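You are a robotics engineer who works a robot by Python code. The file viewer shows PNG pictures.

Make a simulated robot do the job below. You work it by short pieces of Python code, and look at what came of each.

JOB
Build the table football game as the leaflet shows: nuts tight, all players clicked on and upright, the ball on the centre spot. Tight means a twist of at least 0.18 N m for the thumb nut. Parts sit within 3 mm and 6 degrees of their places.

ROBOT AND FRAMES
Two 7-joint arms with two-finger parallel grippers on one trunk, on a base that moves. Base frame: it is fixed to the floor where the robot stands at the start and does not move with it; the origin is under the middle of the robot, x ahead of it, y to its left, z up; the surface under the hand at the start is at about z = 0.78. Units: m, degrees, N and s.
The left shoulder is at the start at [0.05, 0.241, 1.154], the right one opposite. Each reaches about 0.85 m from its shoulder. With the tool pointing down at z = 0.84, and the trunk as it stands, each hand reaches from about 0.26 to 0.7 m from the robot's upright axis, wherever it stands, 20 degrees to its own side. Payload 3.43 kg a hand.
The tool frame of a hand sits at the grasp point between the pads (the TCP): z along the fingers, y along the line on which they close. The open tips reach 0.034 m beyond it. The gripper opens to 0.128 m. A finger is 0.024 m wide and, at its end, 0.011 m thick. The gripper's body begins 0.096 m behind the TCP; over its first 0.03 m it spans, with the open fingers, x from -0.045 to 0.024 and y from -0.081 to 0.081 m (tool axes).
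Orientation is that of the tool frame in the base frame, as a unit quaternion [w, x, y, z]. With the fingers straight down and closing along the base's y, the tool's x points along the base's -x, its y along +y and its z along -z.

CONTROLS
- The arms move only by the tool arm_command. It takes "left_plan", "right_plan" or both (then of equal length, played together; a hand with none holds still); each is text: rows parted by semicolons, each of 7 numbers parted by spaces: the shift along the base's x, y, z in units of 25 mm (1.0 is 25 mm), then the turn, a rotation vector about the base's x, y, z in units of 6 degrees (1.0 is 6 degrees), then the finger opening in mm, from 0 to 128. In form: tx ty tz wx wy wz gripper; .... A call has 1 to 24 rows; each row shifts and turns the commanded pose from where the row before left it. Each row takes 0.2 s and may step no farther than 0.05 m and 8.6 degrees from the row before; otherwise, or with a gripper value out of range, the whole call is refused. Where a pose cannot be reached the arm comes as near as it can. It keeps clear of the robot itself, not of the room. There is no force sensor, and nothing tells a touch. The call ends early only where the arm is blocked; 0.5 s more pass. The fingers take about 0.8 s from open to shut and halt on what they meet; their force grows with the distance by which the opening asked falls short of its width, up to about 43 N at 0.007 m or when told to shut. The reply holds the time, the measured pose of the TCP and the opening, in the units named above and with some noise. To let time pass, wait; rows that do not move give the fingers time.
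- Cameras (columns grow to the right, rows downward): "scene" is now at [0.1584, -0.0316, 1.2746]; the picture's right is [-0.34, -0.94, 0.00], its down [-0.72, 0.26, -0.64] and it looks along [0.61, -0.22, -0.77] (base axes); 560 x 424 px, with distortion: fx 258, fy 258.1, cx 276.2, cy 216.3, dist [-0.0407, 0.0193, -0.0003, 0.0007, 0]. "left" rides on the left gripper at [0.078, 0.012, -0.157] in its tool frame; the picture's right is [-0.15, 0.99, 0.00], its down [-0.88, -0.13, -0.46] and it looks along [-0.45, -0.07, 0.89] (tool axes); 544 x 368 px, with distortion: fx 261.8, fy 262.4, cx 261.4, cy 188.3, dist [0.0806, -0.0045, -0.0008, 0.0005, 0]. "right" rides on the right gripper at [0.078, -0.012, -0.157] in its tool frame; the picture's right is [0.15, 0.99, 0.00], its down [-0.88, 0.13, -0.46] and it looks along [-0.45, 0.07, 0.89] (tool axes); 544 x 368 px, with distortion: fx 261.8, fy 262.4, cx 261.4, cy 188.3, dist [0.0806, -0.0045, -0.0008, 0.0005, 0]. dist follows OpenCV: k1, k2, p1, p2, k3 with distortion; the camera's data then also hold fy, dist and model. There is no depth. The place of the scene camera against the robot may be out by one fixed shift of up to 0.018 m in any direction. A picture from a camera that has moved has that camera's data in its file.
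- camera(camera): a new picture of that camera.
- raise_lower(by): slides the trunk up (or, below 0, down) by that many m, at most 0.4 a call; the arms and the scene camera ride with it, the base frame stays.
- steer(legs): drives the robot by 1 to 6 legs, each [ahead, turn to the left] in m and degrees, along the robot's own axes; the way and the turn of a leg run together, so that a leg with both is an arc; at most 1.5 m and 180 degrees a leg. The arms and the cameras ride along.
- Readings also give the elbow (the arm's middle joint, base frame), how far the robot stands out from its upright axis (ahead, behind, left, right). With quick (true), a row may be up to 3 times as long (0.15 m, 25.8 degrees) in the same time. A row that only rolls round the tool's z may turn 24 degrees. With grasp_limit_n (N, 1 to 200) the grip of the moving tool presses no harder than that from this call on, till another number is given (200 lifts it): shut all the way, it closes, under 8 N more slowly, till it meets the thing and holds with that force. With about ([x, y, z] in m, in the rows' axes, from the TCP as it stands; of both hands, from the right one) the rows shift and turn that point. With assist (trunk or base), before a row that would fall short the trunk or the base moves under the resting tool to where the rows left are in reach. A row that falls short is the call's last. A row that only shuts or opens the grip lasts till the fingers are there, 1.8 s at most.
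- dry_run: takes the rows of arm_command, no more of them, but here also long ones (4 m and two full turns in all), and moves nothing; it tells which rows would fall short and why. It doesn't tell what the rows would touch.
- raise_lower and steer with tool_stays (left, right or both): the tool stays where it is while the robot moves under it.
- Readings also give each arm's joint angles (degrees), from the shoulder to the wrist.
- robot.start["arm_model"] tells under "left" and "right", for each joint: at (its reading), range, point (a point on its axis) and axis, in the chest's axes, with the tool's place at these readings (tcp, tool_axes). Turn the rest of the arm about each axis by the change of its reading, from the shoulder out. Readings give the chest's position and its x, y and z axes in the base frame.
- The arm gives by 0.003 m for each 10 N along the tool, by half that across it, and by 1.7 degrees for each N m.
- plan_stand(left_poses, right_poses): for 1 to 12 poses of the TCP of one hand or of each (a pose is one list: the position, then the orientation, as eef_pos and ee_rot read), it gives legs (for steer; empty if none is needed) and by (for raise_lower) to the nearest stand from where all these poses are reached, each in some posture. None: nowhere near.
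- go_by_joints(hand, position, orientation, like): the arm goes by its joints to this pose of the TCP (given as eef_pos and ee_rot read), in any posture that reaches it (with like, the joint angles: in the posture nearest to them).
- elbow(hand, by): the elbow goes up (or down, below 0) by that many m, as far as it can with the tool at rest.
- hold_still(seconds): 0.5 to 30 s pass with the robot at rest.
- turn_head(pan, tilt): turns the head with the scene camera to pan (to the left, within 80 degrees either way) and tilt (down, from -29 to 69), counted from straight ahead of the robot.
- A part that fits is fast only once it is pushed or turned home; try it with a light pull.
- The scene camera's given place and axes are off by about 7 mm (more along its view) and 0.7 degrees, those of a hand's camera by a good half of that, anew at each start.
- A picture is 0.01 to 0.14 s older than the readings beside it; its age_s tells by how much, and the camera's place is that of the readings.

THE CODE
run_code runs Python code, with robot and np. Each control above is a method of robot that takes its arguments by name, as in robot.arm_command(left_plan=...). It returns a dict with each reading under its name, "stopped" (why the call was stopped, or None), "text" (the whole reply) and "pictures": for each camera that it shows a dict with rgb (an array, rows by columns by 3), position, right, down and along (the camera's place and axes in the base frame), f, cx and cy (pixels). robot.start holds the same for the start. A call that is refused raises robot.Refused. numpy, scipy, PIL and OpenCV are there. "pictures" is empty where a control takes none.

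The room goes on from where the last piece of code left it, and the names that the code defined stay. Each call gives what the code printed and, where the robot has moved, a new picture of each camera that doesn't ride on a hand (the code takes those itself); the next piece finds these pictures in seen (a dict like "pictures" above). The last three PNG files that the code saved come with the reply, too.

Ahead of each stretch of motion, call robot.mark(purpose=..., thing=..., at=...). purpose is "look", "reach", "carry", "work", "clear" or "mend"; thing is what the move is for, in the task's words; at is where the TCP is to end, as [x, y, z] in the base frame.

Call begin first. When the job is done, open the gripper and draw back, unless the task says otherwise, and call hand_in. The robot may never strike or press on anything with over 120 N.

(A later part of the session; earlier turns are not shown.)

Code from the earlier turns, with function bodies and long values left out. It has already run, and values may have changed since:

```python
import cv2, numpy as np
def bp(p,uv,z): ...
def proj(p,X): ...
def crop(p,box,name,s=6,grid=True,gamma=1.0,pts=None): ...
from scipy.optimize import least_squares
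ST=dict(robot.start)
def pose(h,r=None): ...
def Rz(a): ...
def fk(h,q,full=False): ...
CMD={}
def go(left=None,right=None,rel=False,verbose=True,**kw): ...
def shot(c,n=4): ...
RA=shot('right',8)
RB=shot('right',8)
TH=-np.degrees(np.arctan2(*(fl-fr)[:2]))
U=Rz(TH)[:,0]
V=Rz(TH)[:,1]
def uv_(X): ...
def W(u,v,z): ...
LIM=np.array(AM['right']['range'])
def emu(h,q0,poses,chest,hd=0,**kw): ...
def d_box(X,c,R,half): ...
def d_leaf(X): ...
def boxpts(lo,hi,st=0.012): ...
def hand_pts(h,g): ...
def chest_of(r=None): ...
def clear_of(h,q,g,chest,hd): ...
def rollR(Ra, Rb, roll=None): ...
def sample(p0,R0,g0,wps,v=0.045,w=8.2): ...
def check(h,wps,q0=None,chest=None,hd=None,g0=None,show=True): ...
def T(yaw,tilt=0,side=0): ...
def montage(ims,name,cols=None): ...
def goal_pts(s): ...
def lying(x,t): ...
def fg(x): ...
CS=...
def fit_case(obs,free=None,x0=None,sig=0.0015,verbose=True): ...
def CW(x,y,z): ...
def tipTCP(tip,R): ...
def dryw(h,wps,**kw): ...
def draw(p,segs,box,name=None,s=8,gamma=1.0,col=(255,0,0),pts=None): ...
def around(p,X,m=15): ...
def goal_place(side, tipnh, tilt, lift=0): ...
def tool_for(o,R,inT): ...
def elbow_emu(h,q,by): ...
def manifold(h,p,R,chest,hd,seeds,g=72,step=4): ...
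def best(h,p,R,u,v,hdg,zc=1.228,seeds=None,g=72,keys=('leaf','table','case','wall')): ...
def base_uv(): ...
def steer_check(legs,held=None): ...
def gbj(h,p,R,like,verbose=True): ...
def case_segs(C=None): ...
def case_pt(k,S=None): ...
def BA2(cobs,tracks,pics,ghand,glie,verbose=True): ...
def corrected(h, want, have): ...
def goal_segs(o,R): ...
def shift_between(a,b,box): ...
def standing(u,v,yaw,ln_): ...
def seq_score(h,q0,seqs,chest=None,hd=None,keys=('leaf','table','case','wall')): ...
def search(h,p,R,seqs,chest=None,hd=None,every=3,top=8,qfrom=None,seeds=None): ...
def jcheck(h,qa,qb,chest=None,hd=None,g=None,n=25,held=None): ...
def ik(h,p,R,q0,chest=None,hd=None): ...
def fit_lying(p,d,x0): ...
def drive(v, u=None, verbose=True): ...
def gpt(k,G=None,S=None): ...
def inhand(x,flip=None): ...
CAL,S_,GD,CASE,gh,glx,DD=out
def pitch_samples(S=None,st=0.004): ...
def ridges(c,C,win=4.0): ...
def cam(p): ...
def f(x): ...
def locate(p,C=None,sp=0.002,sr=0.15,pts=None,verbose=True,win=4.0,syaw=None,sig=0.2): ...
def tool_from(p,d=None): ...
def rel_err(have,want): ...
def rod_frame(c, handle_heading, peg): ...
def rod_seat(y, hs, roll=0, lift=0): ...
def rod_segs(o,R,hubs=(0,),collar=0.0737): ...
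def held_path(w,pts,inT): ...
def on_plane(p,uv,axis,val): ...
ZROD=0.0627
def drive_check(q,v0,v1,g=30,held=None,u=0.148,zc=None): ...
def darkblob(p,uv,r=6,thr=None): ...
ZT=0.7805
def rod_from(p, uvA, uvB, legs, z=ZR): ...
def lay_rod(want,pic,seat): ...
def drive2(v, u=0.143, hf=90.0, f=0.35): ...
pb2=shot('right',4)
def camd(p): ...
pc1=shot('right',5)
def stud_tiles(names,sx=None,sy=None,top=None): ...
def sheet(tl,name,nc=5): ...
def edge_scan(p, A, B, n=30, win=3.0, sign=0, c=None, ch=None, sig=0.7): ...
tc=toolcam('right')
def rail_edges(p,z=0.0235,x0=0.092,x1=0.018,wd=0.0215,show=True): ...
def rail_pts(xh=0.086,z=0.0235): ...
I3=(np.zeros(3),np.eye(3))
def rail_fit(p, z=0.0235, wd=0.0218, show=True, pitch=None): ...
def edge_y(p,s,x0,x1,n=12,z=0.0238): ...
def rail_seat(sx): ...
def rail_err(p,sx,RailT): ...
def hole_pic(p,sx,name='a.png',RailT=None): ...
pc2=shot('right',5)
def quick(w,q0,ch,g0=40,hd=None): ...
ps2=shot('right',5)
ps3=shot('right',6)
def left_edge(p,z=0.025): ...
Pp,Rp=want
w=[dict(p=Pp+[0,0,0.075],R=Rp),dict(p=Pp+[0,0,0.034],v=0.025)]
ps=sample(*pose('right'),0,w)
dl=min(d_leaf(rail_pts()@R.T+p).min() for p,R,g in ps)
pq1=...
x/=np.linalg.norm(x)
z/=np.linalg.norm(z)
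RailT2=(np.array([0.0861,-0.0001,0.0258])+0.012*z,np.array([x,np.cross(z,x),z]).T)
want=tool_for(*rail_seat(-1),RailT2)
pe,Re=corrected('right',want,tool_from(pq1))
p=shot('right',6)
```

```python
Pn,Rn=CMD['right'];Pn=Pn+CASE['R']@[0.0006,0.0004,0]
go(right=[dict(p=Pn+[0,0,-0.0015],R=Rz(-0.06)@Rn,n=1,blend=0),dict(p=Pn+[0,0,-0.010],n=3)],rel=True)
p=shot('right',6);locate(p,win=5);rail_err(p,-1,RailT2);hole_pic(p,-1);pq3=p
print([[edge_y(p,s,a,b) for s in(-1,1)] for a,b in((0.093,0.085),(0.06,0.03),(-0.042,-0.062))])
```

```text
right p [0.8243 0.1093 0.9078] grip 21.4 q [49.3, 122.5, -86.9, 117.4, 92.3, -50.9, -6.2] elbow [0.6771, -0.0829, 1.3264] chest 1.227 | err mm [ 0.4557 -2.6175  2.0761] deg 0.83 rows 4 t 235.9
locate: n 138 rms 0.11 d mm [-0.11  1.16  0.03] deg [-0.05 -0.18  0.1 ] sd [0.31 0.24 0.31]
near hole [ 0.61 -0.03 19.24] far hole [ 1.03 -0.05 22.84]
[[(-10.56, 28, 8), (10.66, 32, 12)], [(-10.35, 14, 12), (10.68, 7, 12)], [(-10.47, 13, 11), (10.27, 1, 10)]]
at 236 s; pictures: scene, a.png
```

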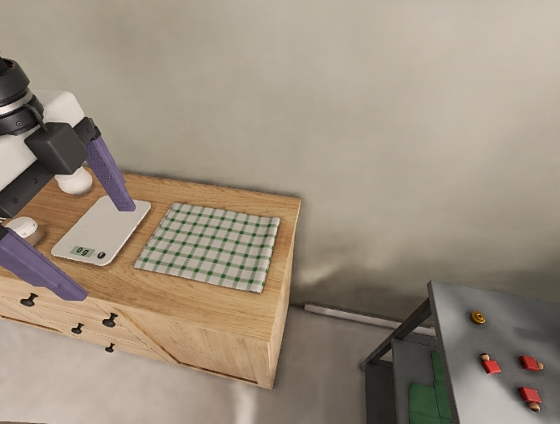

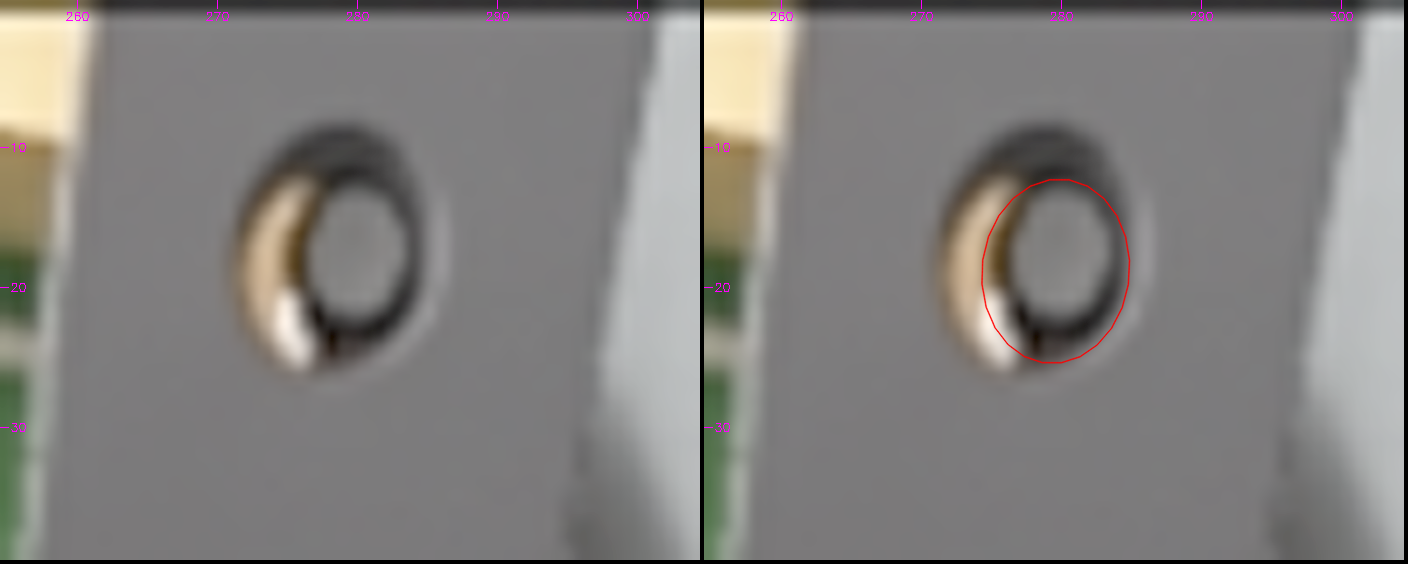

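```python
Pn,Rn=CMD['right'];Pn=Pn+CASE['R']@[-0.0005,0.0,0]
go(right=[dict(p=Pn,R=Rz(0.1)@Rn,n=2,blend=0)],rel=True)
p=shot('right',6);locate(p,win=5);rail_err(p,-1,RailT2);hole_pic(p,-1);pq4=p
print([[edge_y(p,s,a,b) for s in(-1,1)] for a,b in((0.093,0.085),(0.06,0.03),(-0.042,-0.062))])
```

```text
right p [0.8241 0.1094 0.9074] grip 21.3 q [49.2, 122.3, -86.7, 117.5, 92.0, -51.0, -5.8] elbow [0.6789, -0.0881, 1.3267] chest 1.227 | err mm [ 0.7219 -2.698   1.6761] deg 0.68 rows 2 t 236.5
locate: n 137 rms 0.11 d mm [-0.32 -0.25 -0.56] deg [ 0.02 -0.17  0.16] sd [0.31 0.24 0.31]
near hole [ 0.52 -0.03 19.25] far hole [ 1.14 -0.04 21.94]
[[(-10.47, 27, 8), (10.6, 31, 12)], [(-10.39, 14, 12), (10.63, 7, 12)], [(-10.43, 12, 12), (10.9, 0, 6)]]
at 237 s; pictures: scene, a.png
```

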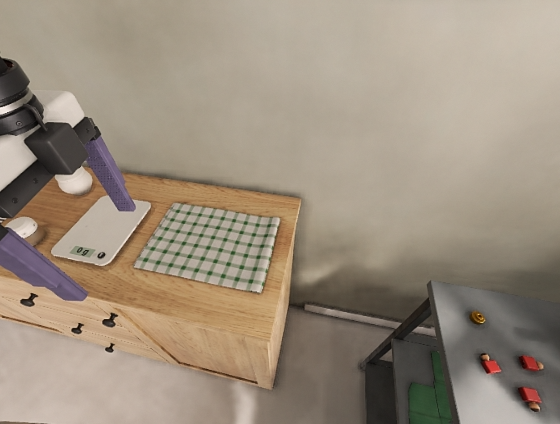

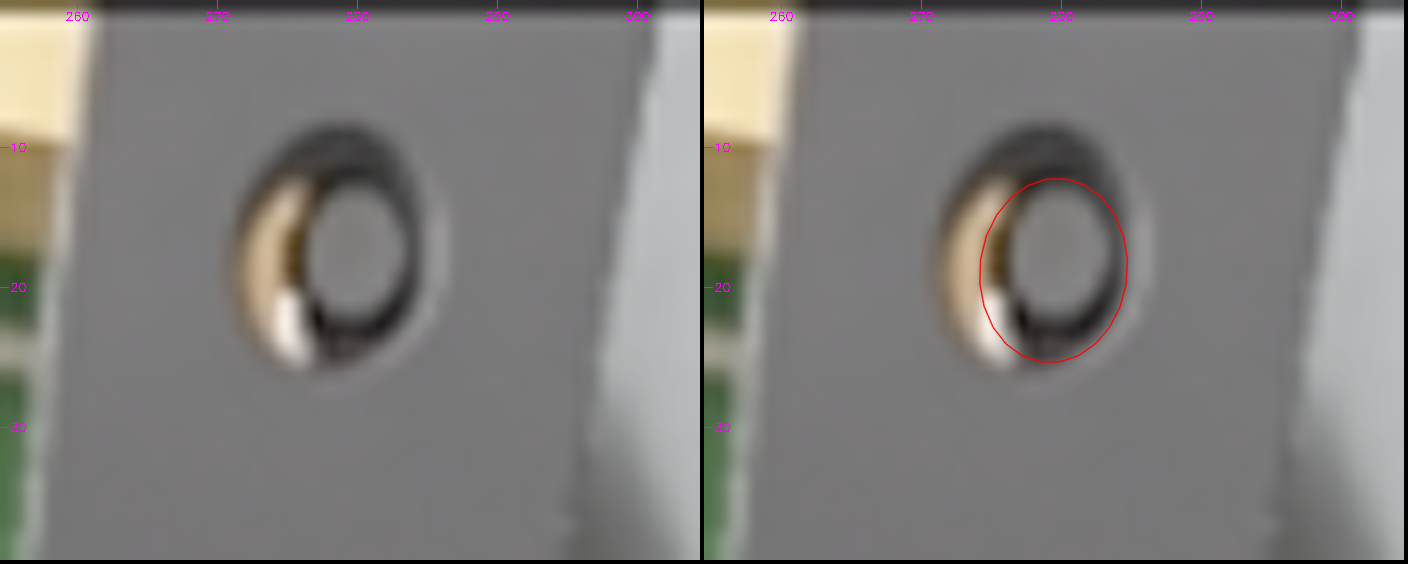

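```python
Pn,Rn=CMD['right'];hb_=Pn+Rn@RailT2[0];Q=Rz(0.5)
go(right=[dict(p=hb_+Q@(Pn-hb_),R=Q@Rn,n=3,blend=0)],rel=True)
p=shot('right',6);locate(p,win=5);rail_err(p,-1,RailT2);hole_pic(p,-1);pq5=p
print([[edge_y(p,s,a,b) for s in(-1,1)] for a,b in((0.093,0.085),(0.06,0.03),(-0.042,-0.062))])
```

```text
right p [0.8221 0.1113 0.9066] grip 21.3 q [48.7, 121.7, -86.2, 117.6, 91.4, -51.9, -5.0] elbow [0.6763, -0.0809, 1.3249] chest 1.227 | err mm [-0.5739 -1.0584  0.8761] deg 0.42 rows 3 t 237.3
locate: n 139 rms 0.11 d mm [-0.13  1.4   0.31] deg [-0.01 -0.17  0.08] sd [0.3  0.24 0.29]
near hole [-0.34 -0.04 18.82] far hole [-1.85 -0.05 15.84]
[[(-10.44, 31, 8), (10.64, 32, 12)], [(-10.38, 13, 12), (10.69, 7, 12)], [(-10.44, 12, 12), (12.01, 0, 11)]]
at 237 s; pictures: scene, a.png
```

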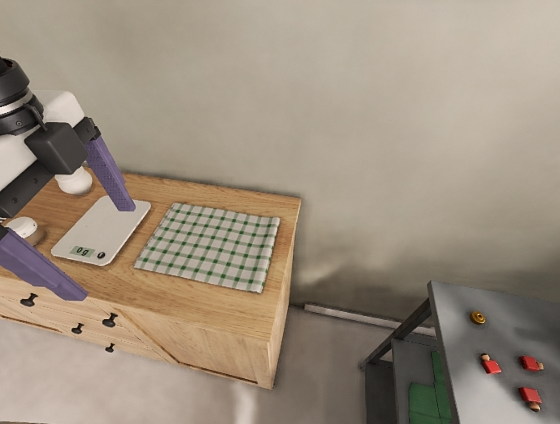

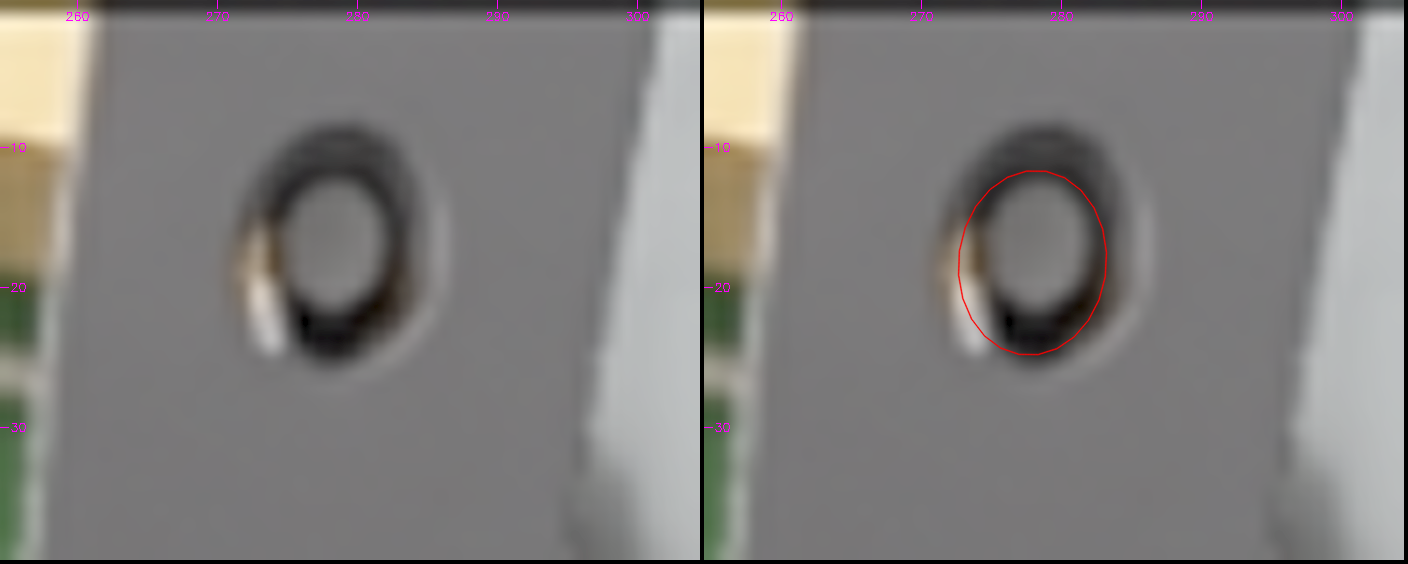

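```python
Pn,Rn=CMD['right'];hb_=Pn+Rn@RailT2[0];Q=Rz(-0.12);Pn=hb_+Q@(Pn-hb_)
go(right=[dict(p=Pn+[0,0,-0.0165],R=Q@Rn,n=4,blend=0)],rel=True)
p=shot('right',6);locate(p,win=5);rail_err(p,-1,RailT2);hole_pic(p,-1);pq6=p
print([[edge_y(p,s,a,b) for s in(-1,1)] for a,b in((0.093,0.085),(0.06,0.03),(-0.042,-0.062))])
```

```text
right p [0.8219 0.1118 0.8902] grip 21.3 q [48.0, 119.7, -88.3, 116.6, 89.6, -49.4, -3.8] elbow [0.6905, -0.0769, 1.3208] chest 1.227 | err mm [-0.9431 -0.4965  0.9761] deg 0.25 rows 4 t 238.4
locate: n 130 rms 0.12 d mm [ 0.67  0.46 -0.67] deg [ 0.06 -0.33  0.11] sd [0.27 0.22 0.29]
near hole [-0.44 -0.    2.43] far hole [-1.61 -0.01 -0.21]
[[(-10.47, 25, 5), (10.66, 33, 12)], [(-10.37, 22, 12), (10.7, 7, 10)], [(-10.39, 27, 12), (10.78, 0, 12)]]
at 238 s; pictures: scene, a.png
```

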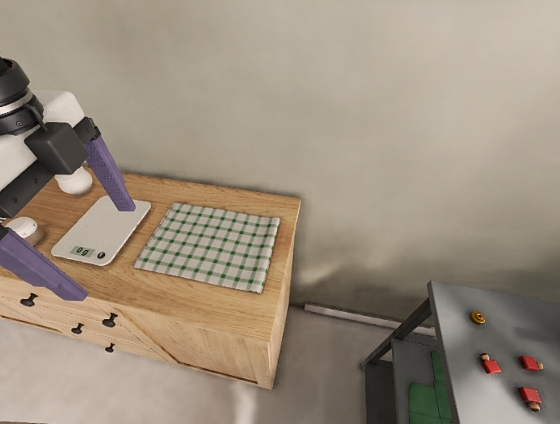

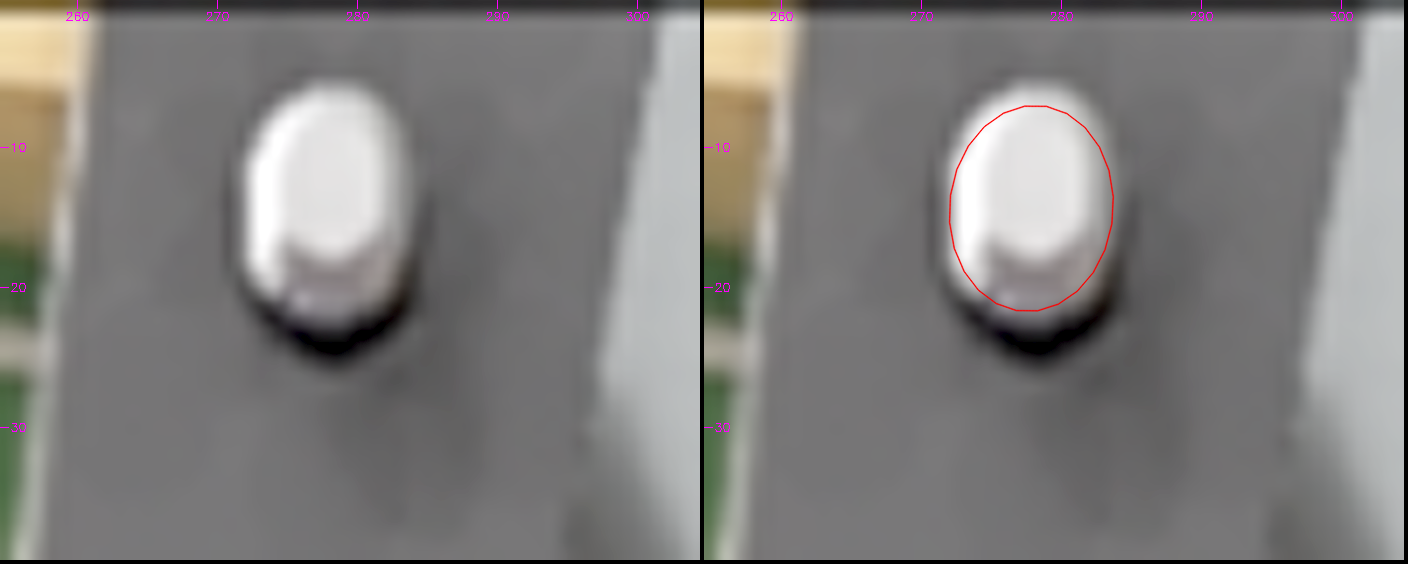

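```python
rot=lambda a:np.ascontiguousarray(a[::-1,::-1])
t=[rot(crop(RA,(266,30,306,66),None,12,False)),rot(crop(RA,(345,18,385,54),None,12,False)),rot(crop(RA,(212,0,252,30),None,12,False)),
   rot(crop(RB,(236,10,276,46),None,12,False)),rot(crop(RB,(318,52,358,88),None,12,False)),rot(crop(RB,(354,22,394,58),None,12,False)),
   rot(crop(RB,(140,0,180,30),None,12,False)),rot(crop(RB,(106,108,146,144),None,12,False)),rot(crop(RB,(255,152,295,188),None,12,False))]
montage(t,'a.png',3)
t=[crop(ps2,(395,180,465,250),None,9,gamma=0.8),crop(pb2,(360,68,430,138),None,9,gamma=0.8)]
montage(t,'b.png')
```

```text
at 238 s; pictures: a.png, b.png
```

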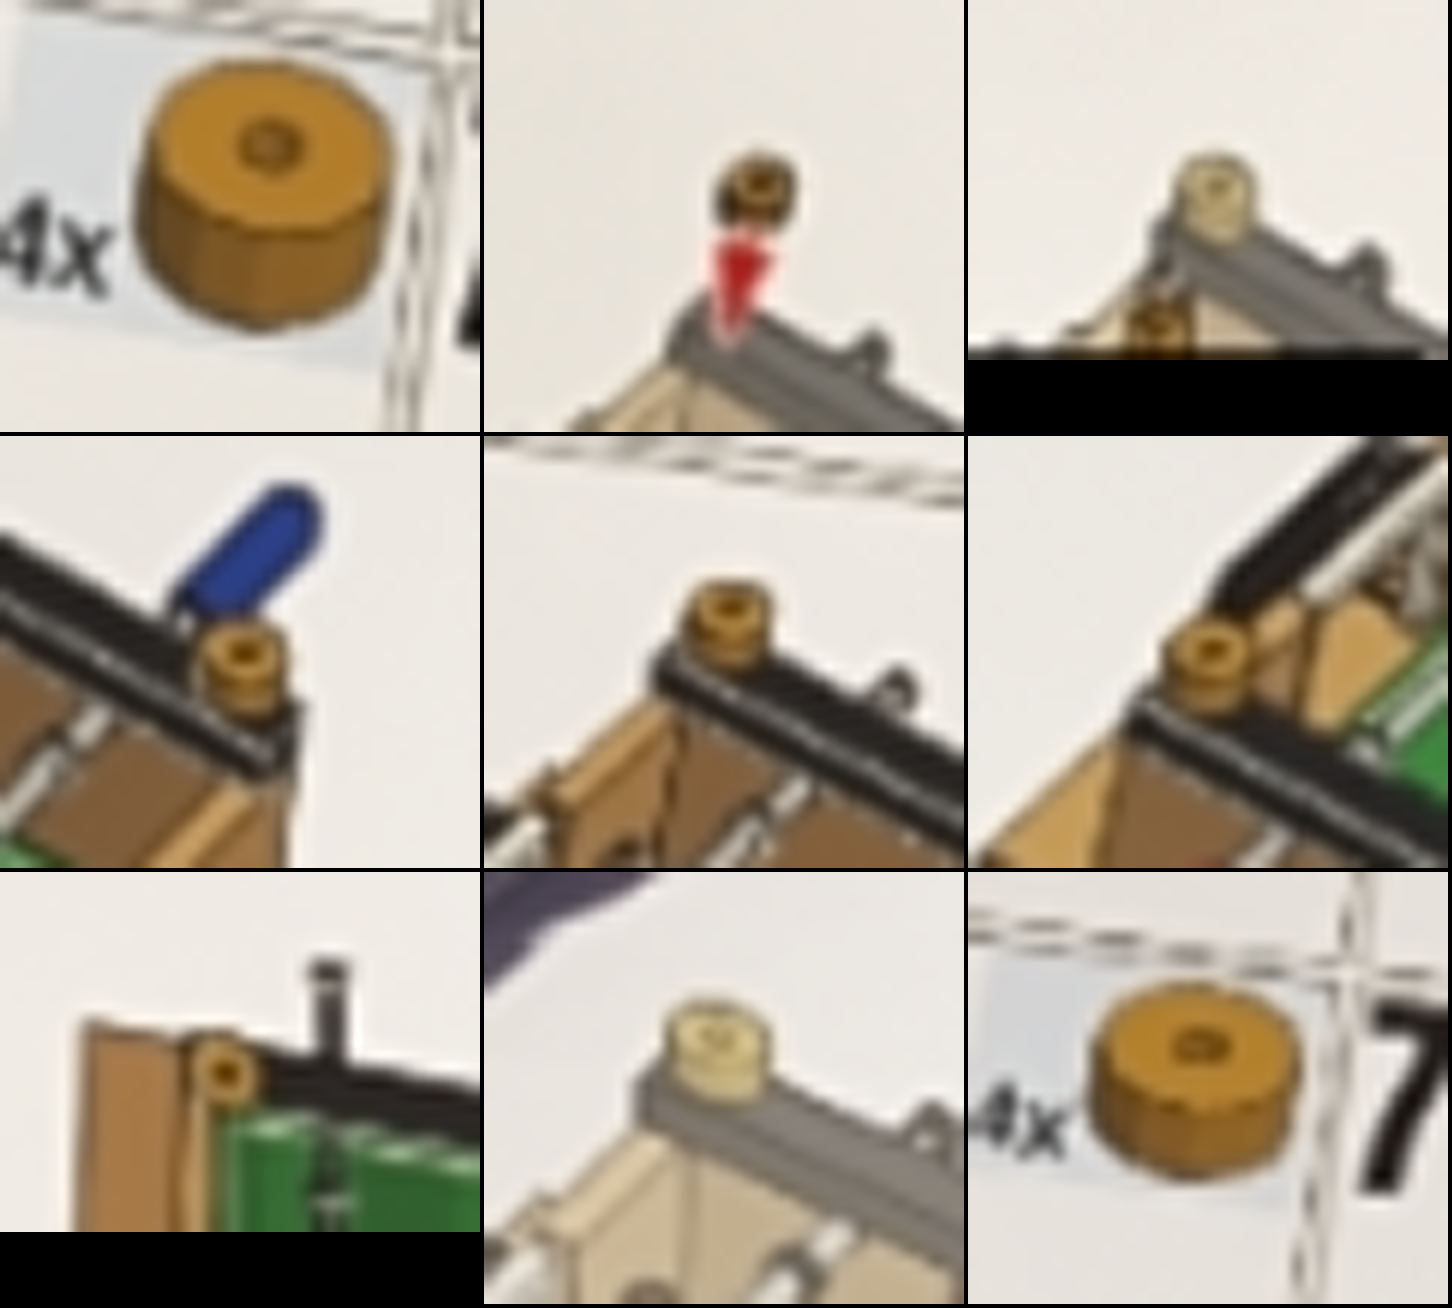

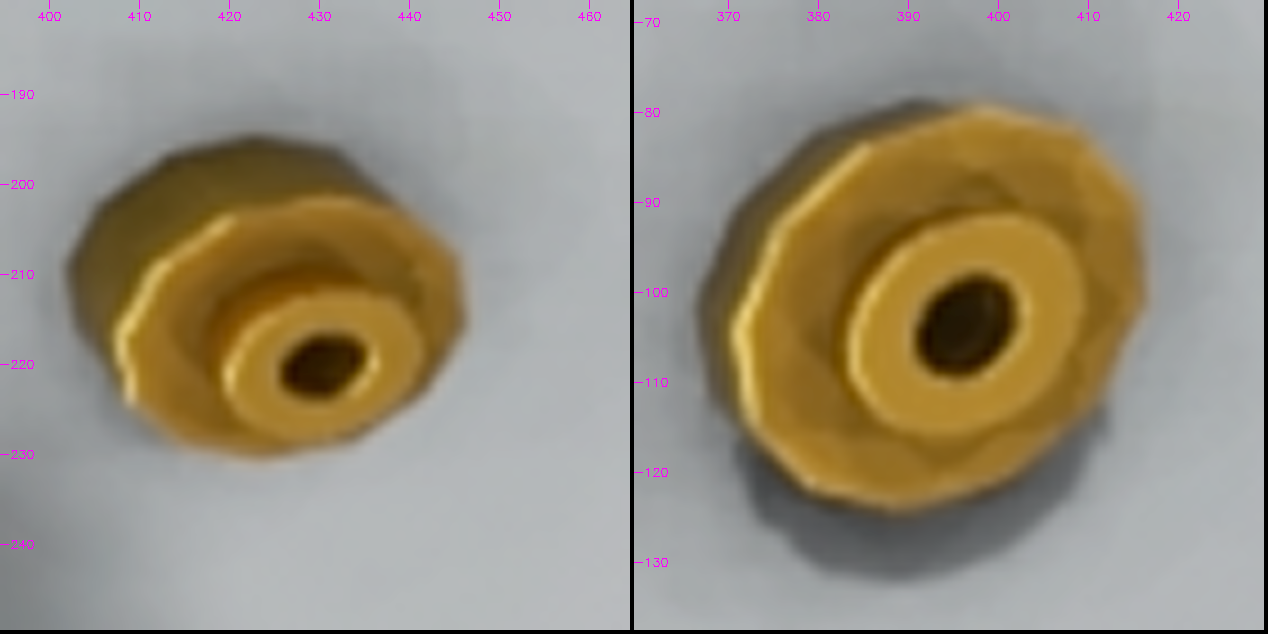

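```python
ca,cb=cam(ps2),cam(pb2)
obs=[(ca,0,[(402.3,209.5),(405.5,202.5),(413,197),(423,194.6),(432.5,196.2)]),(ca,1,[(408,217.5),(411.5,210),(419.5,204),(430,201.3),(439.5,202.5),(445.5,208),(446.2,215.5)]),
     (cb,1,[(371,103.5),(375.5,92.5),(385.5,83.5),(398.5,79.3),(409,82),(415.7,90),(416.5,100.5),(389,124),(379,121.5),(372,114)]),(cb,0,[(366.5,101),(370.5,91),(380,82.5),(391,78.6)])]
def nutv(c0,R,a,z): t=np.radians(a+30*np.arange(12)+TH);return np.c_[c0[0]+R*np.cos(t),c0[1]+R*np.sin(t),np.full(12,z)]
def f(x):
    r=[]
    for c,top,L in obs:
        c0=x[:2] if c is ca else x[2:4];uv=proj(c,nutv(c0,x[4],x[5],ZT+top*x[6]))
        for q in L: d=uv-np.array(q);r+=list(d[np.argmin((d**2).sum(1))])
    r+=list(proj(ca,np.array([[x[0],x[1],ZT+x[7]]]))[0]-[430.3,220.2])+list(proj(cb,np.array([[x[2],x[3],ZT+x[7]]]))[0]-[396.4,103.8])
    return np.array(r)
n0=W(0.874,-0.380,0)[:2]
s=min((least_squares(f,np.r_[n0,n0,0.0125,a,0.011,0.015],x_scale=[1e-3]*5+[1,1e-3,1e-3]) for a in(0,10,20)),key=lambda s:s.cost);x=s.x
print(uv_(np.r_[x[:2],0]),uv_(np.r_[x[2:4],0]),x[4:],np.std(s.fun))
print('boss r',[np.linalg.norm(bp(cb,q,ZT+x[7])[:2]-x[2:4]).round(4) for q in[(383.3,106),(409.3,100.5),(399,91),(394,115.8)]],'hole r',[np.linalg.norm(bp(cb,q,ZT+x[7])[:2]-x[2:4]).round(4) for q in[(390.7,105),(402.2,102.5),(397.5,98),(395.5,109.7)]])
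print(LIM)
```

```text
[ 0.8755 -0.3824  0.    ] [ 0.8755 -0.3815  0.    ] [ 0.0128 11.4227  0.0101  0.0152] 0.3183089983626008
boss r [np.float64(0.0072), np.float64(0.0069), np.float64(0.007), np.float64(0.0069)] hole r [np.float64(0.0031), np.float64(0.0031), np.float64(0.0032), np.float64(0.0034)]
[[ -66.  170.]
 [ -23.  147.]
 [-147.  147.]
 [   2.  144.]
 [-164.  164.]
 [-115.  115.]
 [-172.  172.]]
at 238 s; pictures: none, as the robot has not moved
```

```python
c=camd(pc2);cc=camd(pc1)
crop(pc2,(380,80,544,290),'a.png',5,gamma=0.8);crop(pc1,(235,160,420,262),'b.png',6,gamma=0.8)
print('nutA',uv_(bp(c,(432,266),ZT+0.0152)),uv_(bp(cc,(257.5,194),ZT+0.0152)))
```

```text
nutA [0.5029 0.6991 0.7957] [0.5036 0.698  0.7957]
at 238 s; pictures: a.png, b.png
```

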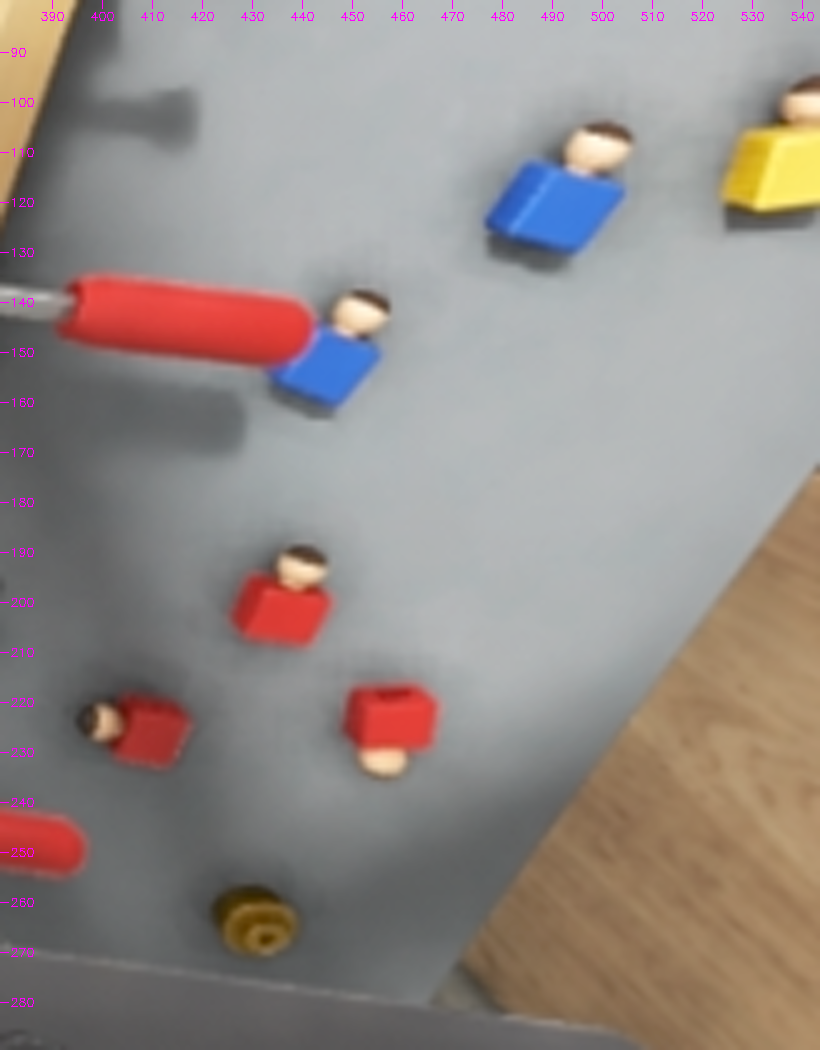

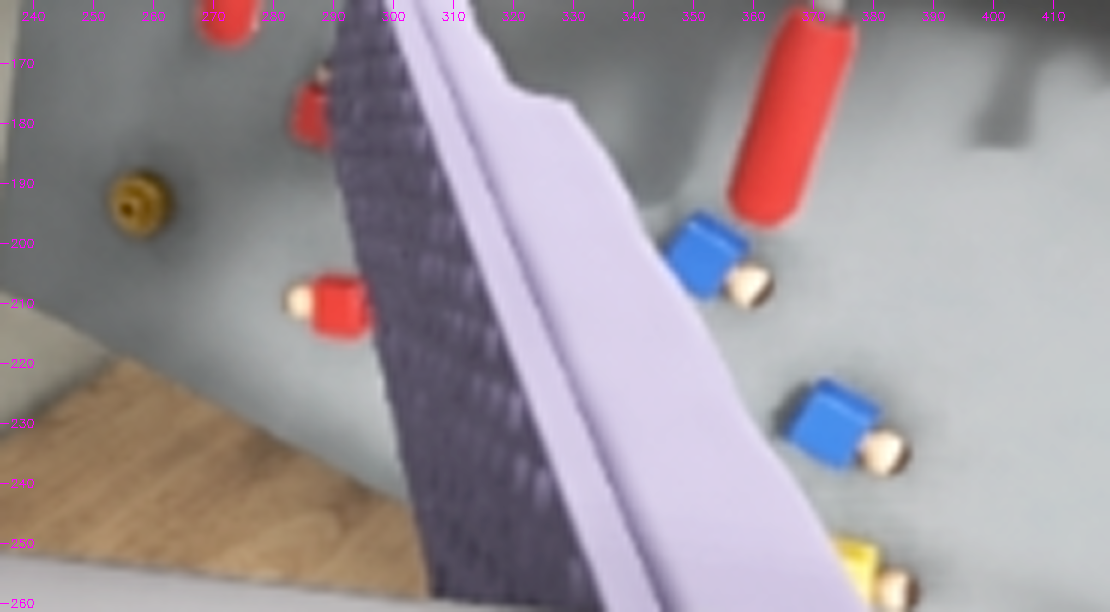

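```python
def dense(a,b,st=0.015):
    g=[np.linspace(a[i],b[i],max(2,int(np.ceil((b[i]-a[i])/st))+1)) for i in range(3)];G=np.stack(np.meshgrid(*g,indexing='ij'),-1).reshape(-1,3)
    return G[((np.abs(G-a)<1e-9)|(np.abs(G-b)<1e-9)).any(1)]
BODY=np.r_[dense(np.array([-.045,-.081,-.126]),np.array([.024,.081,-.096])),dense(np.array([-.045,-.08,-.18]),np.array([.035,.08,-.126]),.02),dense(np.array([.055,-.04,-.19]),np.array([.10,.016,-.145]),.02)]
FING=dense(np.array([-.012,0,-.096]),np.array([.012,.012,.034]),.012)
def fing_pts(g): return np.r_[FING+[0,g/2000,0],FING*[1,-1,1]-[0,g/2000,0]]
def d_seg(X,A,B): t=np.clip((X-A)@(B-A)/((B-A)@(B-A)),0,1);return np.linalg.norm(X-A-t[:,None]*(B-A),axis=1)
RODS=[(CS['n2'],-1),(CS['n1'],1),(-CS['n1'],-1),(-CS['n2'],1)]
def d_rods(X):
    d=np.full(len(X),9.)
    for y,hs in RODS: d=np.minimum(d,np.minimum(d_seg(X,CW(hs*.15,y,ZROD),CW(hs*.2,y,ZROD))-.0105,d_seg(X,CW(-hs*.15,y,ZROD),CW(hs*.15,y,ZROD))-.006))
    return d
c=camd(pc2)
LOOSE={k:bp(c,uv,ZT+0.012) for k,uv in dict(yellow=(537,111),blue1=(493,119),blue2=(447,151),red1=(437,201),red2=(409,226),red3=(457,225)).items()}
LOOSE['green']=W(0.61,0.25,ZT+0.012);LOOSE['blue3']=W(0.465,-0.28,ZT+0.012);LOOSE['ball']=W(0.447,-0.474,ZT+0.012)
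print({k:uv_(v).round(3)[:2] for k,v in LOOSE.items()})
def d_loose(X,skip=()):
    d=np.full(len(X),9.)
    for k,P_ in LOOSE.items():
        if k in skip: continue
        d=np.minimum(d,np.hypot(np.maximum(np.linalg.norm(X[:,:2]-P_[:2],axis=1)-0.022,0),np.maximum(X[:,2]-ZT-0.018,0)))
    return d
def d_table(X): return d_box(X,W(0.722,0.136,ZT-0.3),Rz(TH),np.array([.304,.644,.3]))
def d_case(X): return np.minimum(d_box(X,CASE['c']+[0,0,.04],CASE['R'],np.array([.118,.19,.04])),d_box(X,CASE['c']+[0,0,.005],CASE['R'],np.array([.116,.228,.008])))
def d_wall(X): return np.minimum(0.97-X@V,1.15-X@U)
def clear2(q,g,chest,hd,skip=()):
    P,R,pts,_=fk('right',q,True);Rb=Rz(hd);P=Rb@P+chest;R=Rb@R;pts=pts@Rb.T+chest
    f=fing_pts(g)@R.T+P;b=BODY@R.T+P;seg=lambda A,B,n:A+np.linspace(0,1,n)[:,None]*(B-A)
    arm=np.r_[seg(pts[1],pts[3],12),seg(pts[3],pts[5],12),seg(pts[5],P-R[:,2]*.18,3)];rad=np.r_[[.063]*12,np.linspace(.06,.05,12),[.05]*3];o={}
    for nm,fn in(('leaf',d_leaf),('table',d_table),('case',d_case),('wall',d_wall),('rods',d_rods),('loose',lambda X:d_loose(X,skip))):
        o[nm]=min((fn(arm)-rad).min(),fn(b).min())
        if nm!='wall': o['f'+nm]=fn(f).min()
    return o
def sim(w,q0,ch=None,g0=40,hd=None,skip=(),every=2,show=False):
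    c0,h0=chest_of();ch=c0 if ch is None else ch;hd=(h0 if ch is c0 else TH+90) if hd is None else hd
    p0,R0_=fk('right',q0);p0=Rz(hd)@p0+ch;R0_=Rz(hd)@R0_
    ps=sample(p0,R0_,g0,w);o=emu('right',q0,ps,ch,hd);Q=np.array([q for q,e in o])
    ii=sorted(set(list(range(0,len(ps),every))+[len(ps)-1]));cl=[clear2(Q[i],ps[i][2],ch,hd,skip) for i in ii]
    r=dict(q=Q[-1],err=max(e for q,e in o),lim=np.minimum(Q-LIM[:,0],LIM[:,1]-Q).min(0),c={k:float(min(c[k] for c in cl)) for k in cl[0]},n=len(ps),Q=Q,dq=np.abs(np.diff(np.r_[[q0],Q],axis=0)).max())
    if show: psim(r)
    return r
def psim(r,pre=''): print(pre,'rows',r['n'],'err %.4f'%r['err'],'q',r['q'].round(0),'lim',r['lim'].round(0),'dq %.0f'%r['dq'],{k:round(v,3) for k,v in r['c'].items() if v<0.06})
def nutTCP(c,R,depth=0.004): return np.array(c)-R[:,2]*(0.034-depth)   # nut centre 'depth' inside the tips
q0=np.array(ST['right_joint angles'],float);NA=W(0.503,0.6985,ZT)
import time;t0=time.time()
for y in(0,30,60,90,120,150,180,210):
  for first in(1,-1):
    Ra,Rb_=T(y,45*first),T(y,-45*first);ca_=NA+[0,0,0.011];Pa,Pb=nutTCP(ca_,Ra,0.002),nutTCP(ca_+[0,0,0.004],Rb_,0.002)
    r1=sim([dict(p=CMD['right'][0]+[0,0,0.08]),dict(p=Pa+[0,0,0.07],R=Ra,roll=(90-y)),dict(p=Pa)],q0,every=4)
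    Rm=T(y,0);r2=sim([dict(p=nutTCP(ca_+[0,0,0.02],Rm),R=Rm),dict(p=Pb,R=Rb_)],r1['q'],every=3)
    print(y,first,'err %.3f %.3f'%(r1['err'],r2['err']),r1['q'].round(0),r2['q'].round(0),{k:round(min(v,r2['c'][k]),3) for k,v in r1['c'].items() if min(v,r2['c'][k])<0.03 and k not in('ftable','fcase','frods')})
print(time.time()-t0)
```

```text
{'yellow': array([0.492, 0.409]), 'blue1': array([0.538, 0.426]), 'blue2': array([0.574, 0.481]), 'red1': array([0.55 , 0.566]), 'red2': array([0.573, 0.624]), 'red3': array([0.5  , 0.605]), 'green': array([0.61, 0.25]), 'blue3': array([ 0.465, -0.28 ]), 'ball': array([ 0.447, -0.474])}
0 1 err 0.000 0.000 [  64.   33.  -98.   86.   45. -107.  150.] [ 47.  59. -68.  55. 127. -77.  68.] {'rods': -0.001}
0 -1 err 0.000 0.000 [ 47.  59. -68.  54. 127. -77.  67.] [  65.   33. -100.   86.   47. -106.  151.] {'rods': -0.005}
30 1 err 0.000 0.007 [  40.   45.  -76.  107.   12. -103.  121.] [  61.   31.  -52.   10.   90. -107.   34.] {'rods': 0.03, 'floose': 0.03}
30 -1 err 0.009 0.000 [  60.   32.  -60.   12.   98. -105.   35.] [  47.   46.  -85.  108.   17. -103.  126.] {'rods': 0.027}
60 1 err 0.000 0.047 [ 41.  62. -87. 120.   2. -78. 109.] [  59.   31.  -58.   29.   83. -115.   25.] {'floose': 0.022}
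60 -1 err 0.042 0.000 [  60.   27.  -52.   20.   74. -115.   20.] [ 18.  59. -60. 120.  -1. -79.  97.] {'floose': 0.021}
90 1 err 0.000 0.047 [  52.   78. -102.  119.   -8.  -41.   99.] [  65.   25.  -80.   30.   83. -115.    5.] {}
90 -1 err 0.037 0.000 [  67.   14.  -88.    8.   85. -112.   -7.] [ 34.  78. -83. 120.  -5. -41.  92.] {}
120 1 err 0.000 0.002 [ 47.  83. -94. 105.  65.  -3.   4.] [  68.    6. -103.    9.   82. -106.  -26.] {'rods': 0.009, 'floose': 0.027}
120 -1 err 0.004 0.000 [  67.    7. -100.   10.   79. -106.  -25.] [ 46.  84. -92. 106.  68.  -3.   1.] {'rods': 0.013, 'floose': 0.029}
150 1 err 0.000 0.000 [ 52.  76. -91.  83. 148. -38. -99.] [  77.   21. -118.   58.   82.  -98.  -18.] {'case': -0.005, 'rods': 0.005}
150 -1 err 0.000 0.000 [  68.   23. -100.   58.   66. -106.  -20.] [ 39.  76. -74.  84. 141. -40. -94.] {'case': -0.002, 'rods': 0.006}
180 1 err 0.000 0.000 [  49.   59.  -73.   54.  131.  -76. -114.] [  69.   32. -105.   86.   51. -104.  -27.] {'case': -0.006, 'rods': 0.01}
180 -1 err 0.000 0.000 [  63.   33.  -97.   86.   45. -107.  -30.] [  47.   59.  -67.   55.  127.  -77. -112.] {'case': -0.003, 'rods': 0.014}
210 1 err 0.010 0.000 [  59.   34.  -61.   16.   99. -105. -143.] [  48.   46.  -85.  108.   17. -103.  -54.] {'rods': 0.027}
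210 -1 err 0.000 0.007 [  45.   45.  -82.  107.   15. -103.  -55.] [  61.   31.  -58.   10.   96. -106. -146.] {'floose': 0.03}
3.6886324882507324
at 238 s; pictures: none, as the robot has not moved
```

```python
def swing(c,y,t0,t1,lift=0.0,depth=0.004,n=3):
    return [dict(p=nutTCP(np.array(c)+[0,0,lift*np.sin(np.pi*k/n)],T(y,t0+(t1-t0)*k/n),depth),R=T(y,t0+(t1-t0)*k/n)) for k in range(1,n+1)]
res=[];t0=time.time()
for (su,sv) in((0.66,-0.46),(0.74,-0.46),(0.82,-0.46)):
  for y in(45,60,75,90):
    for vr in(-0.55,-0.65,-0.75):
      for dz in(0,0.1):
        ch=W(0.143,vr,1.228-dz);c_=W(su,sv,ZT+0.0135)
        Ra=T(y,-45);r1=sim([dict(p=c_+[0,0,0.15],R=T(y,0)),dict(p=nutTCP(c_,Ra),R=Ra)],q0,ch,every=50)
        if r1['err']>0.002: continue
        out=[]
        for th in(55,90):
            r2=sim(swing(c_,y,-45,th),r1['q'],ch,every=4);out.append((th,round(r2['err'],3),int(r2['lim'].min()),int(np.abs(r2['Q'][:,5]).min()),round(min(r2['c'][k] for k in('leaf','table','loose')),3),r2['q'].round(0).tolist()))
        res.append(((su,sv,y,vr,dz),round(r1['c']['leaf'],3),out))
for r in res:
    if r[1]>0.03 and any(o[1]<0.002 and o[2]>5 and o[4]>0.01 for o in r[2]): print(r)
print(len(res),time.time()-t0)
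```

```text
((0.66, -0.46, 45, -0.75, 0), 0.075, [(55, np.float64(0.0), 11, 45, 0.066, [24.0, 83.0, -98.0, 125.0, -23.0, -81.0, 142.0]), (90, np.float64(0.0), 1, 45, -0.01, [15.0, 57.0, -101.0, 94.0, -43.0, -114.0, 152.0])])
((0.66, -0.46, 60, -0.75, 0), 0.051, [(55, np.float64(0.0), 9, 35, 0.061, [33.0, 90.0, -113.0, 122.0, -40.0, -69.0, 145.0]), (90, np.float64(0.0), 4, 35, 0.021, [20.0, 61.0, -115.0, 91.0, -52.0, -110.0, 160.0])])
52 22.85188603401184
at 238 s; pictures: none, as the robot has not moved
```

```python
for r in res: print(r[0],r[1],[(o[0],float(o[1]),o[2],o[3],o[4],[int(x) for x in o[5]]) for o in r[2]])
```

```text
) 0.075 [(55, 0.0, 5, 34, 0.066, [46, 83, -141, 127, -35, -92, 158]), (90, 0.0, 1, 34, -0.01, [-18, 57, -74, 94, -61, -113, 152])]
(0.66, -0.46, 45, -0.65, 0.1) 0.075 [(55, 0.025, 0, 35, 0.06, [66, 120, -147, 144, -43, -70, 133]), (90, 0.091, 0, 34, 0.024, [49, 88, -142, 123, -50, -115, 157])]
(0.66, -0.46, 45, -0.75, 0) 0.075 [(55, 0.0, 11, 45, 0.066, [24, 83, -98, 125, -23, -81, 142]), (90, 0.0, 1, 45, -0.01, [15, 57, -101, 94, -43, -114, 152])]
(0.66, -0.46, 45, -0.75, 0.1) 0.075 [(55, 0.0, 0, 58, 0.066, [62, 102, -123, 142, -17, -78, 127]), (90, 0.0, 0, 58, -0.01, [-7, 71, -72, 118, -55, -111, 136])]
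(0.66, -0.46, 60, -0.55, 0) 0.051 [(55, 0.089, 0, 14, 0.061, [75, 147, -147, 122, -91, -27, 160]), (90, 0.231, 0, 16, 0.061, [87, 147, -147, 115, -106, -52, 170])]
(0.66, -0.46, 60, -0.55, 0.1) 0.051 [(55, 0.049, 0, 10, 0.061, [53, 147, -141, 136, -88, -39, 162]), (90, 0.182, 0, 9, 0.051, [72, 147, -144, 130, -96, -58, 162])]
(0.66, -0.46, 60, -0.65, 0) 0.051 [(55, 0.0, 2, 27, 0.061, [44, 90, -144, 122, -54, -81, 157]), (90, 0.0, 0, 27, 0.021, [-10, 61, -93, 88, -66, -114, 161])]
(0.66, -0.46, 60, -0.65, 0.1) 0.051 [(55, 0.0, 0, 25, 0.061, [76, 146, -144, 139, -55, -31, 123]), (90, 0.152, 0, 26, 0.061, [83, 146, -143, 134, -88, -49, 148])]
(0.66, -0.46, 60, -0.75, 0) 0.051 [(55, 0.0, 9, 35, 0.061, [33, 90, -113, 122, -40, -69, 145]), (90, 0.0, 4, 35, 0.021, [20, 61, -115, 91, -52, -110, 160])]
(0.66, -0.46, 60, -0.75, 0.1) 0.051 [(55, 0.0, 3, 40, 0.061, [98, 136, -143, 139, -17, -40, 87]), (90, 0.0, 3, 40, 0.021, [33, 77, -125, 115, -59, -112, 151])]
(0.66, -0.46, 75, -0.55, 0) 0.023 [(55, 0.072, 0, 1, 0.036, [76, 145, -147, 112, 50, 29, 10]), (90, 0.195, 0, 3, 0.036, [104, 147, -147, 81, 31, 61, 30])]
(0.66, -0.46, 75, -0.55, 0.1) 0.023 [(55, 0.015, 0, 5, 0.036, [52, 140, -146, 123, 67, 47, -2]), (90, 0.129, 0, 3, 0.036, [82, 147, -147, 103, 49, 64, 14])]
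(0.66, -0.46, 75, -0.65, 0) 0.023 [(55, 0.075, 1, 2, 0.036, [99, 145, -144, 118, -27, -2, 85]), (90, 0.217, 0, 11, 0.036, [83, 130, -147, 121, -97, -54, 161])]
(0.66, -0.46, 75, -0.65, 0.1) 0.023 [(55, 0.055, 0, 4, 0.036, [85, 147, -132, 130, -21, -5, 85]), (90, 0.116, 0, 9, 0.036, [80, 141, -147, 123, -112, -54, 169])]
(0.66, -0.46, 75, -0.75, 0) 0.023 [(55, 0.0, 0, 23, 0.036, [68, 98, -146, 116, -61, -51, 149]), (90, 0.0, 1, 23, 0.036, [31, 60, -138, 84, -56, -112, 171])]
(0.66, -0.46, 75, -0.75, 0.1) 0.023 [(55, 0.0, 1, 15, 0.036, [99, 145, -136, 132, 16, -16, 45]), (90, 0.182, 0, 7, 0.036, [128, 147, -142, 124, -43, -8, 92])]
(0.66, -0.46, 90, -0.55, 0) 0.016 [(55, 0.067, 0, 1, 0.032, [68, 133, -147, 106, 44, 43, 14]), (90, 0.24, 0, 3, 0.032, [72, 131, -147, 110, 56, 67, 3])]
(0.66, -0.46, 90, -0.55, 0.1) 0.016 [(55, 0.152, 0, 14, 0.032, [91, 147, -126, 116, 137, -22, -80]), (90, 0.214, 0, 13, 0.029, [134, 147, -113, 40, 150, -95, -112])]
(0.66, -0.46, 90, -0.65, 0) 0.016 [(55, 0.034, 1, 1, 0.032, [83, 134, -146, 109, 37, 25, 19]), (90, 0.178, 0, 2, 0.032, [84, 135, -147, 101, 45, 63, 16])]
(0.66, -0.46, 90, -0.65, 0.1) 0.016 [(55, 0.04, 0, 13, 0.032, [88, 147, -130, 118, 157, -19, -101]), (90, 0.146, 0, 14, 0.032, [139, 147, -138, 45, 164, -81, -127])]
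(0.66, -0.46, 90, -0.75, 0) 0.016 [(55, 0.031, 2, 2, 0.032, [92, 126, -145, 110, 53, 13, 9]), (90, 0.194, 4, 3, 0.032, [96, 134, -142, 112, 48, 38, 11])]
(0.66, -0.46, 90, -0.75, 0.1) 0.016 [(55, 0.0, 3, 10, 0.032, [99, 144, -130, 122, 108, -16, -51]), (90, 0.127, 0, 12, 0.013, [139, 147, -139, 81, 158, -46, -115])]
(0.74, -0.46, 45, -0.55, 0) 0.112 [(55, 0.061, 0, 14, 0.079, [83, 147, -146, 118, -61, -27, 140]), (90, 0.2, 0, 15, 0.069, [96, 147, -147, 103, -95, -50, 168])]
(0.74, -0.46, 45, -0.55, 0.1) 0.112 [(55, 0.0, 0, 13, 0.066, [65, 146, -144, 130, -68, -39, 151]), (90, 0.126, 0, 13, 0.026, [83, 147, -147, 116, -89, -59, 163])]
(0.74, -0.46, 45, -0.65, 0) 0.112 [(55, 0.0, 4, 22, 0.066, [53, 96, -142, 118, -40, -73, 160]), (90, 0.0, 0, 21, -0.01, [2, 64, -102, 88, -44, -114, 170])]
(0.74, -0.46, 45, -0.65, 0.1) 0.112 [(55, 0.0, 1, 32, 0.066, [84, 145, -137, 135, -27, -37, 107]), (90, 0.104, 0, 31, 0.054, [96, 147, -147, 120, -81, -51, 146])]
(0.74, -0.46, 60, -0.55, 0) 0.072 [(55, 0.055, 0, 3, 0.077, [83, 147, -145, 108, 67, 21, 3]), (90, 0.177, 0, 2, 0.056, [108, 147, -147, 79, 45, 53, 23])]
(0.74, -0.46, 60, -0.55, 0.1) 0.072 [(55, 0.0, 0, 5, 0.067, [63, 147, -142, 120, 77, 33, -1]), (90, 0.109, 0, 4, 0.054, [86, 147, -147, 102, 65, 58, 6])]
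(0.74, -0.46, 60, -0.65, 0) 0.072 [(55, 0.035, 1, 14, 0.077, [93, 141, -145, 114, -66, -17, 136]), (90, 0.162, 0, 12, 0.077, [105, 147, -147, 104, -112, -40, 172])]
(0.74, -0.46, 60, -0.65, 0.1) 0.072 [(55, 0.0, 0, 13, 0.067, [78, 146, -133, 127, -57, -17, 132]), (90, 0.079, 0, 12, 0.051, [96, 147, -147, 110, -109, -46, 171])]
(0.74, -0.46, 75, -0.55, 0) 0.051 [(55, 0.139, 0, 10, 0.06, [103, 147, -136, 104, 131, -14, -74]), (90, 0.364, 0, 10, 0.061, [138, 147, -129, 92, 134, -24, -84])]
(0.74, -0.46, 75, -0.55, 0.1) 0.051 [(55, 0.122, 0, 16, 0.054, [91, 147, -124, 106, 147, -20, -80]), (90, 0.197, 0, 16, 0.043, [134, 147, -112, 41, 154, -81, -111])]
(0.74, -0.46, 75, -0.65, 0) 0.051 [(55, 0.0, 0, 1, 0.06, [100, 144, -147, 102, 21, 15, 36]), (90, 0.0, 3, 7, 0.053, [0, 64, -115, 66, 117, 111, 6])]
(0.74, -0.46, 75, -0.65, 0.1) 0.051 [(55, 0.042, 0, 8, 0.06, [91, 147, -127, 117, 129, -9, -64]), (90, 0.194, 0, 1, 0.054, [94, 147, -134, 127, 77, 27, -17])]
(0.74, -0.46, 75, -0.75, 0.1) 0.051 [(55, 0.0, 4, 7, 0.06, [96, 139, -128, 117, 64, -8, 4]), (90, 0.054, 0, 4, 0.061, [109, 141, -146, 100, 48, 39, 12])]
(0.74, -0.46, 90, -0.55, 0) 0.023 [(55, 0.029, 0, 19, 0.037, [104, 147, -141, 76, 164, -49, -121]), (90, 0.049, 0, 19, 0.037, [147, 147, -143, 11, 164, -107, -139])]
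(0.74, -0.46, 90, -0.55, 0.1) 0.023 [(55, 0.081, 0, 29, 0.037, [100, 147, -123, 82, 150, -53, -100]), (90, 0.096, 0, 30, 0.037, [138, 147, -122, 23, 153, -104, -127])]
(0.74, -0.46, 90, -0.65, 0) 0.023 [(55, 0.0, 0, 13, 0.037, [108, 147, -139, 90, 152, -35, -108]), (90, 0.057, 0, 13, 0.037, [155, 147, -139, 18, 155, -95, -136])]
(0.74, -0.46, 90, -0.65, 0.1) 0.023 [(55, 0.013, 1, 29, 0.037, [91, 145, -125, 103, 156, -33, -99]), (90, 0.078, 0, 30, 0.037, [137, 147, -131, 49, 161, -80, -121])]
(0.74, -0.46, 90, -0.75, 0) 0.023 [(55, 0.0, 2, 9, 0.037, [118, 138, -144, 92, 139, -25, -90]), (90, 0.038, 0, 8, 0.037, [158, 147, -147, 35, 159, -76, -133])]
(0.74, -0.46, 90, -0.75, 0.1) 0.023 [(55, 0.0, 3, 28, 0.037, [109, 142, -125, 106, 118, -31, -62]), (90, 0.065, 0, 28, 0.037, [143, 147, -134, 65, 156, -60, -116])]
(0.82, -0.46, 45, -0.55, 0.1) 0.116 [(55, 0.396, 0, 50, 0.075, [59, 83, -28, 2, 95, -51, -50]), (90, 0.516, 0, 41, 0.075, [72, 98, 5, 2, 90, -55, -76])]
(0.82, -0.46, 60, -0.55, 0.1) 0.118 [(55, 0.085, 0, 8, 0.059, [90, 147, -123, 104, 142, -9, -66]), (90, 0.274, 0, 6, 0.062, [129, 147, -115, 92, 135, -18, -76])]
(0.82, -0.46, 75, -0.55, 0) 0.089 [(55, 0.033, 0, 21, 0.07, [110, 146, -136, 70, 160, -42, -109]), (90, 0.048, 0, 21, 0.054, [149, 147, -130, 11, 161, -96, -135])]
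(0.82, -0.46, 75, -0.55, 0.1) 0.089 [(55, 0.061, 0, 30, 0.06, [100, 147, -121, 81, 150, -42, -90]), (90, 0.087, 0, 31, 0.061, [141, 147, -116, 24, 154, -91, -124])]
(0.82, -0.46, 75, -0.65, 0.1) 0.089 [(55, 0.0, 1, 24, 0.079, [94, 146, -123, 99, 152, -24, -86]), (90, 0.084, 0, 23, 0.044, [147, 147, -122, 40, 154, -72, -120])]
(0.82, -0.46, 90, -0.55, 0) 0.07 [(55, 0.0, 3, 29, 0.079, [112, 144, -136, 60, 155, -60, -115]), (90, 0.049, 0, 29, 0.05, [145, 144, -140, 19, 164, -99, -133])]
(0.82, -0.46, 90, -0.55, 0.1) 0.07 [(55, 0.0, 0, 44, 0.079, [95, 147, -123, 76, 159, -58, -107]), (90, 0.013, 0, 44, 0.078, [132, 147, -123, 35, 160, -96, -121])]
(0.82, -0.46, 90, -0.65, 0) 0.07 [(55, 0.0, 0, 24, 0.079, [112, 135, -142, 69, 163, -45, -113]), (90, 0.017, 0, 24, 0.069, [159, 138, -146, 10, 161, -96, -133])]
(0.82, -0.46, 90, -0.65, 0.1) 0.07 [(55, 0.0, 4, 38, 0.079, [103, 142, -120, 85, 145, -47, -90]), (90, 0.005, 0, 38, 0.078, [134, 146, -129, 51, 163, -78, -120])]
at 238 s; pictures: none, as the robot has not moved
```

```python
sp=shot('scene',6)
montage([crop(sp,(70,130,160,225),None,8,gamma=0.6),crop(sp,(0,225,95,320),None,8,gamma=0.6)],'a.png')
g=0.064
def fbox(s,g,z1=0.034): 
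    c=[[-.012,s*g,0],[-.012,s*g,z1],[.012,s*g,z1],[.012,s*g,0]];return list(zip(c[:-1],c[1:]))+[([.012,s*g,z1],[.012,s*(g+.011),z1])]
d=dict(tc);d['rgb']=RA['rgb']
montage([draw(d,fbox(1,g),(330,140,410,230),None,8,gamma=0.8),draw(d,fbox(-1,g),(110,115,190,205),None,8,gamma=0.6)],'b.png')
```

```text
at 238 s; pictures: a.png, b.png
```

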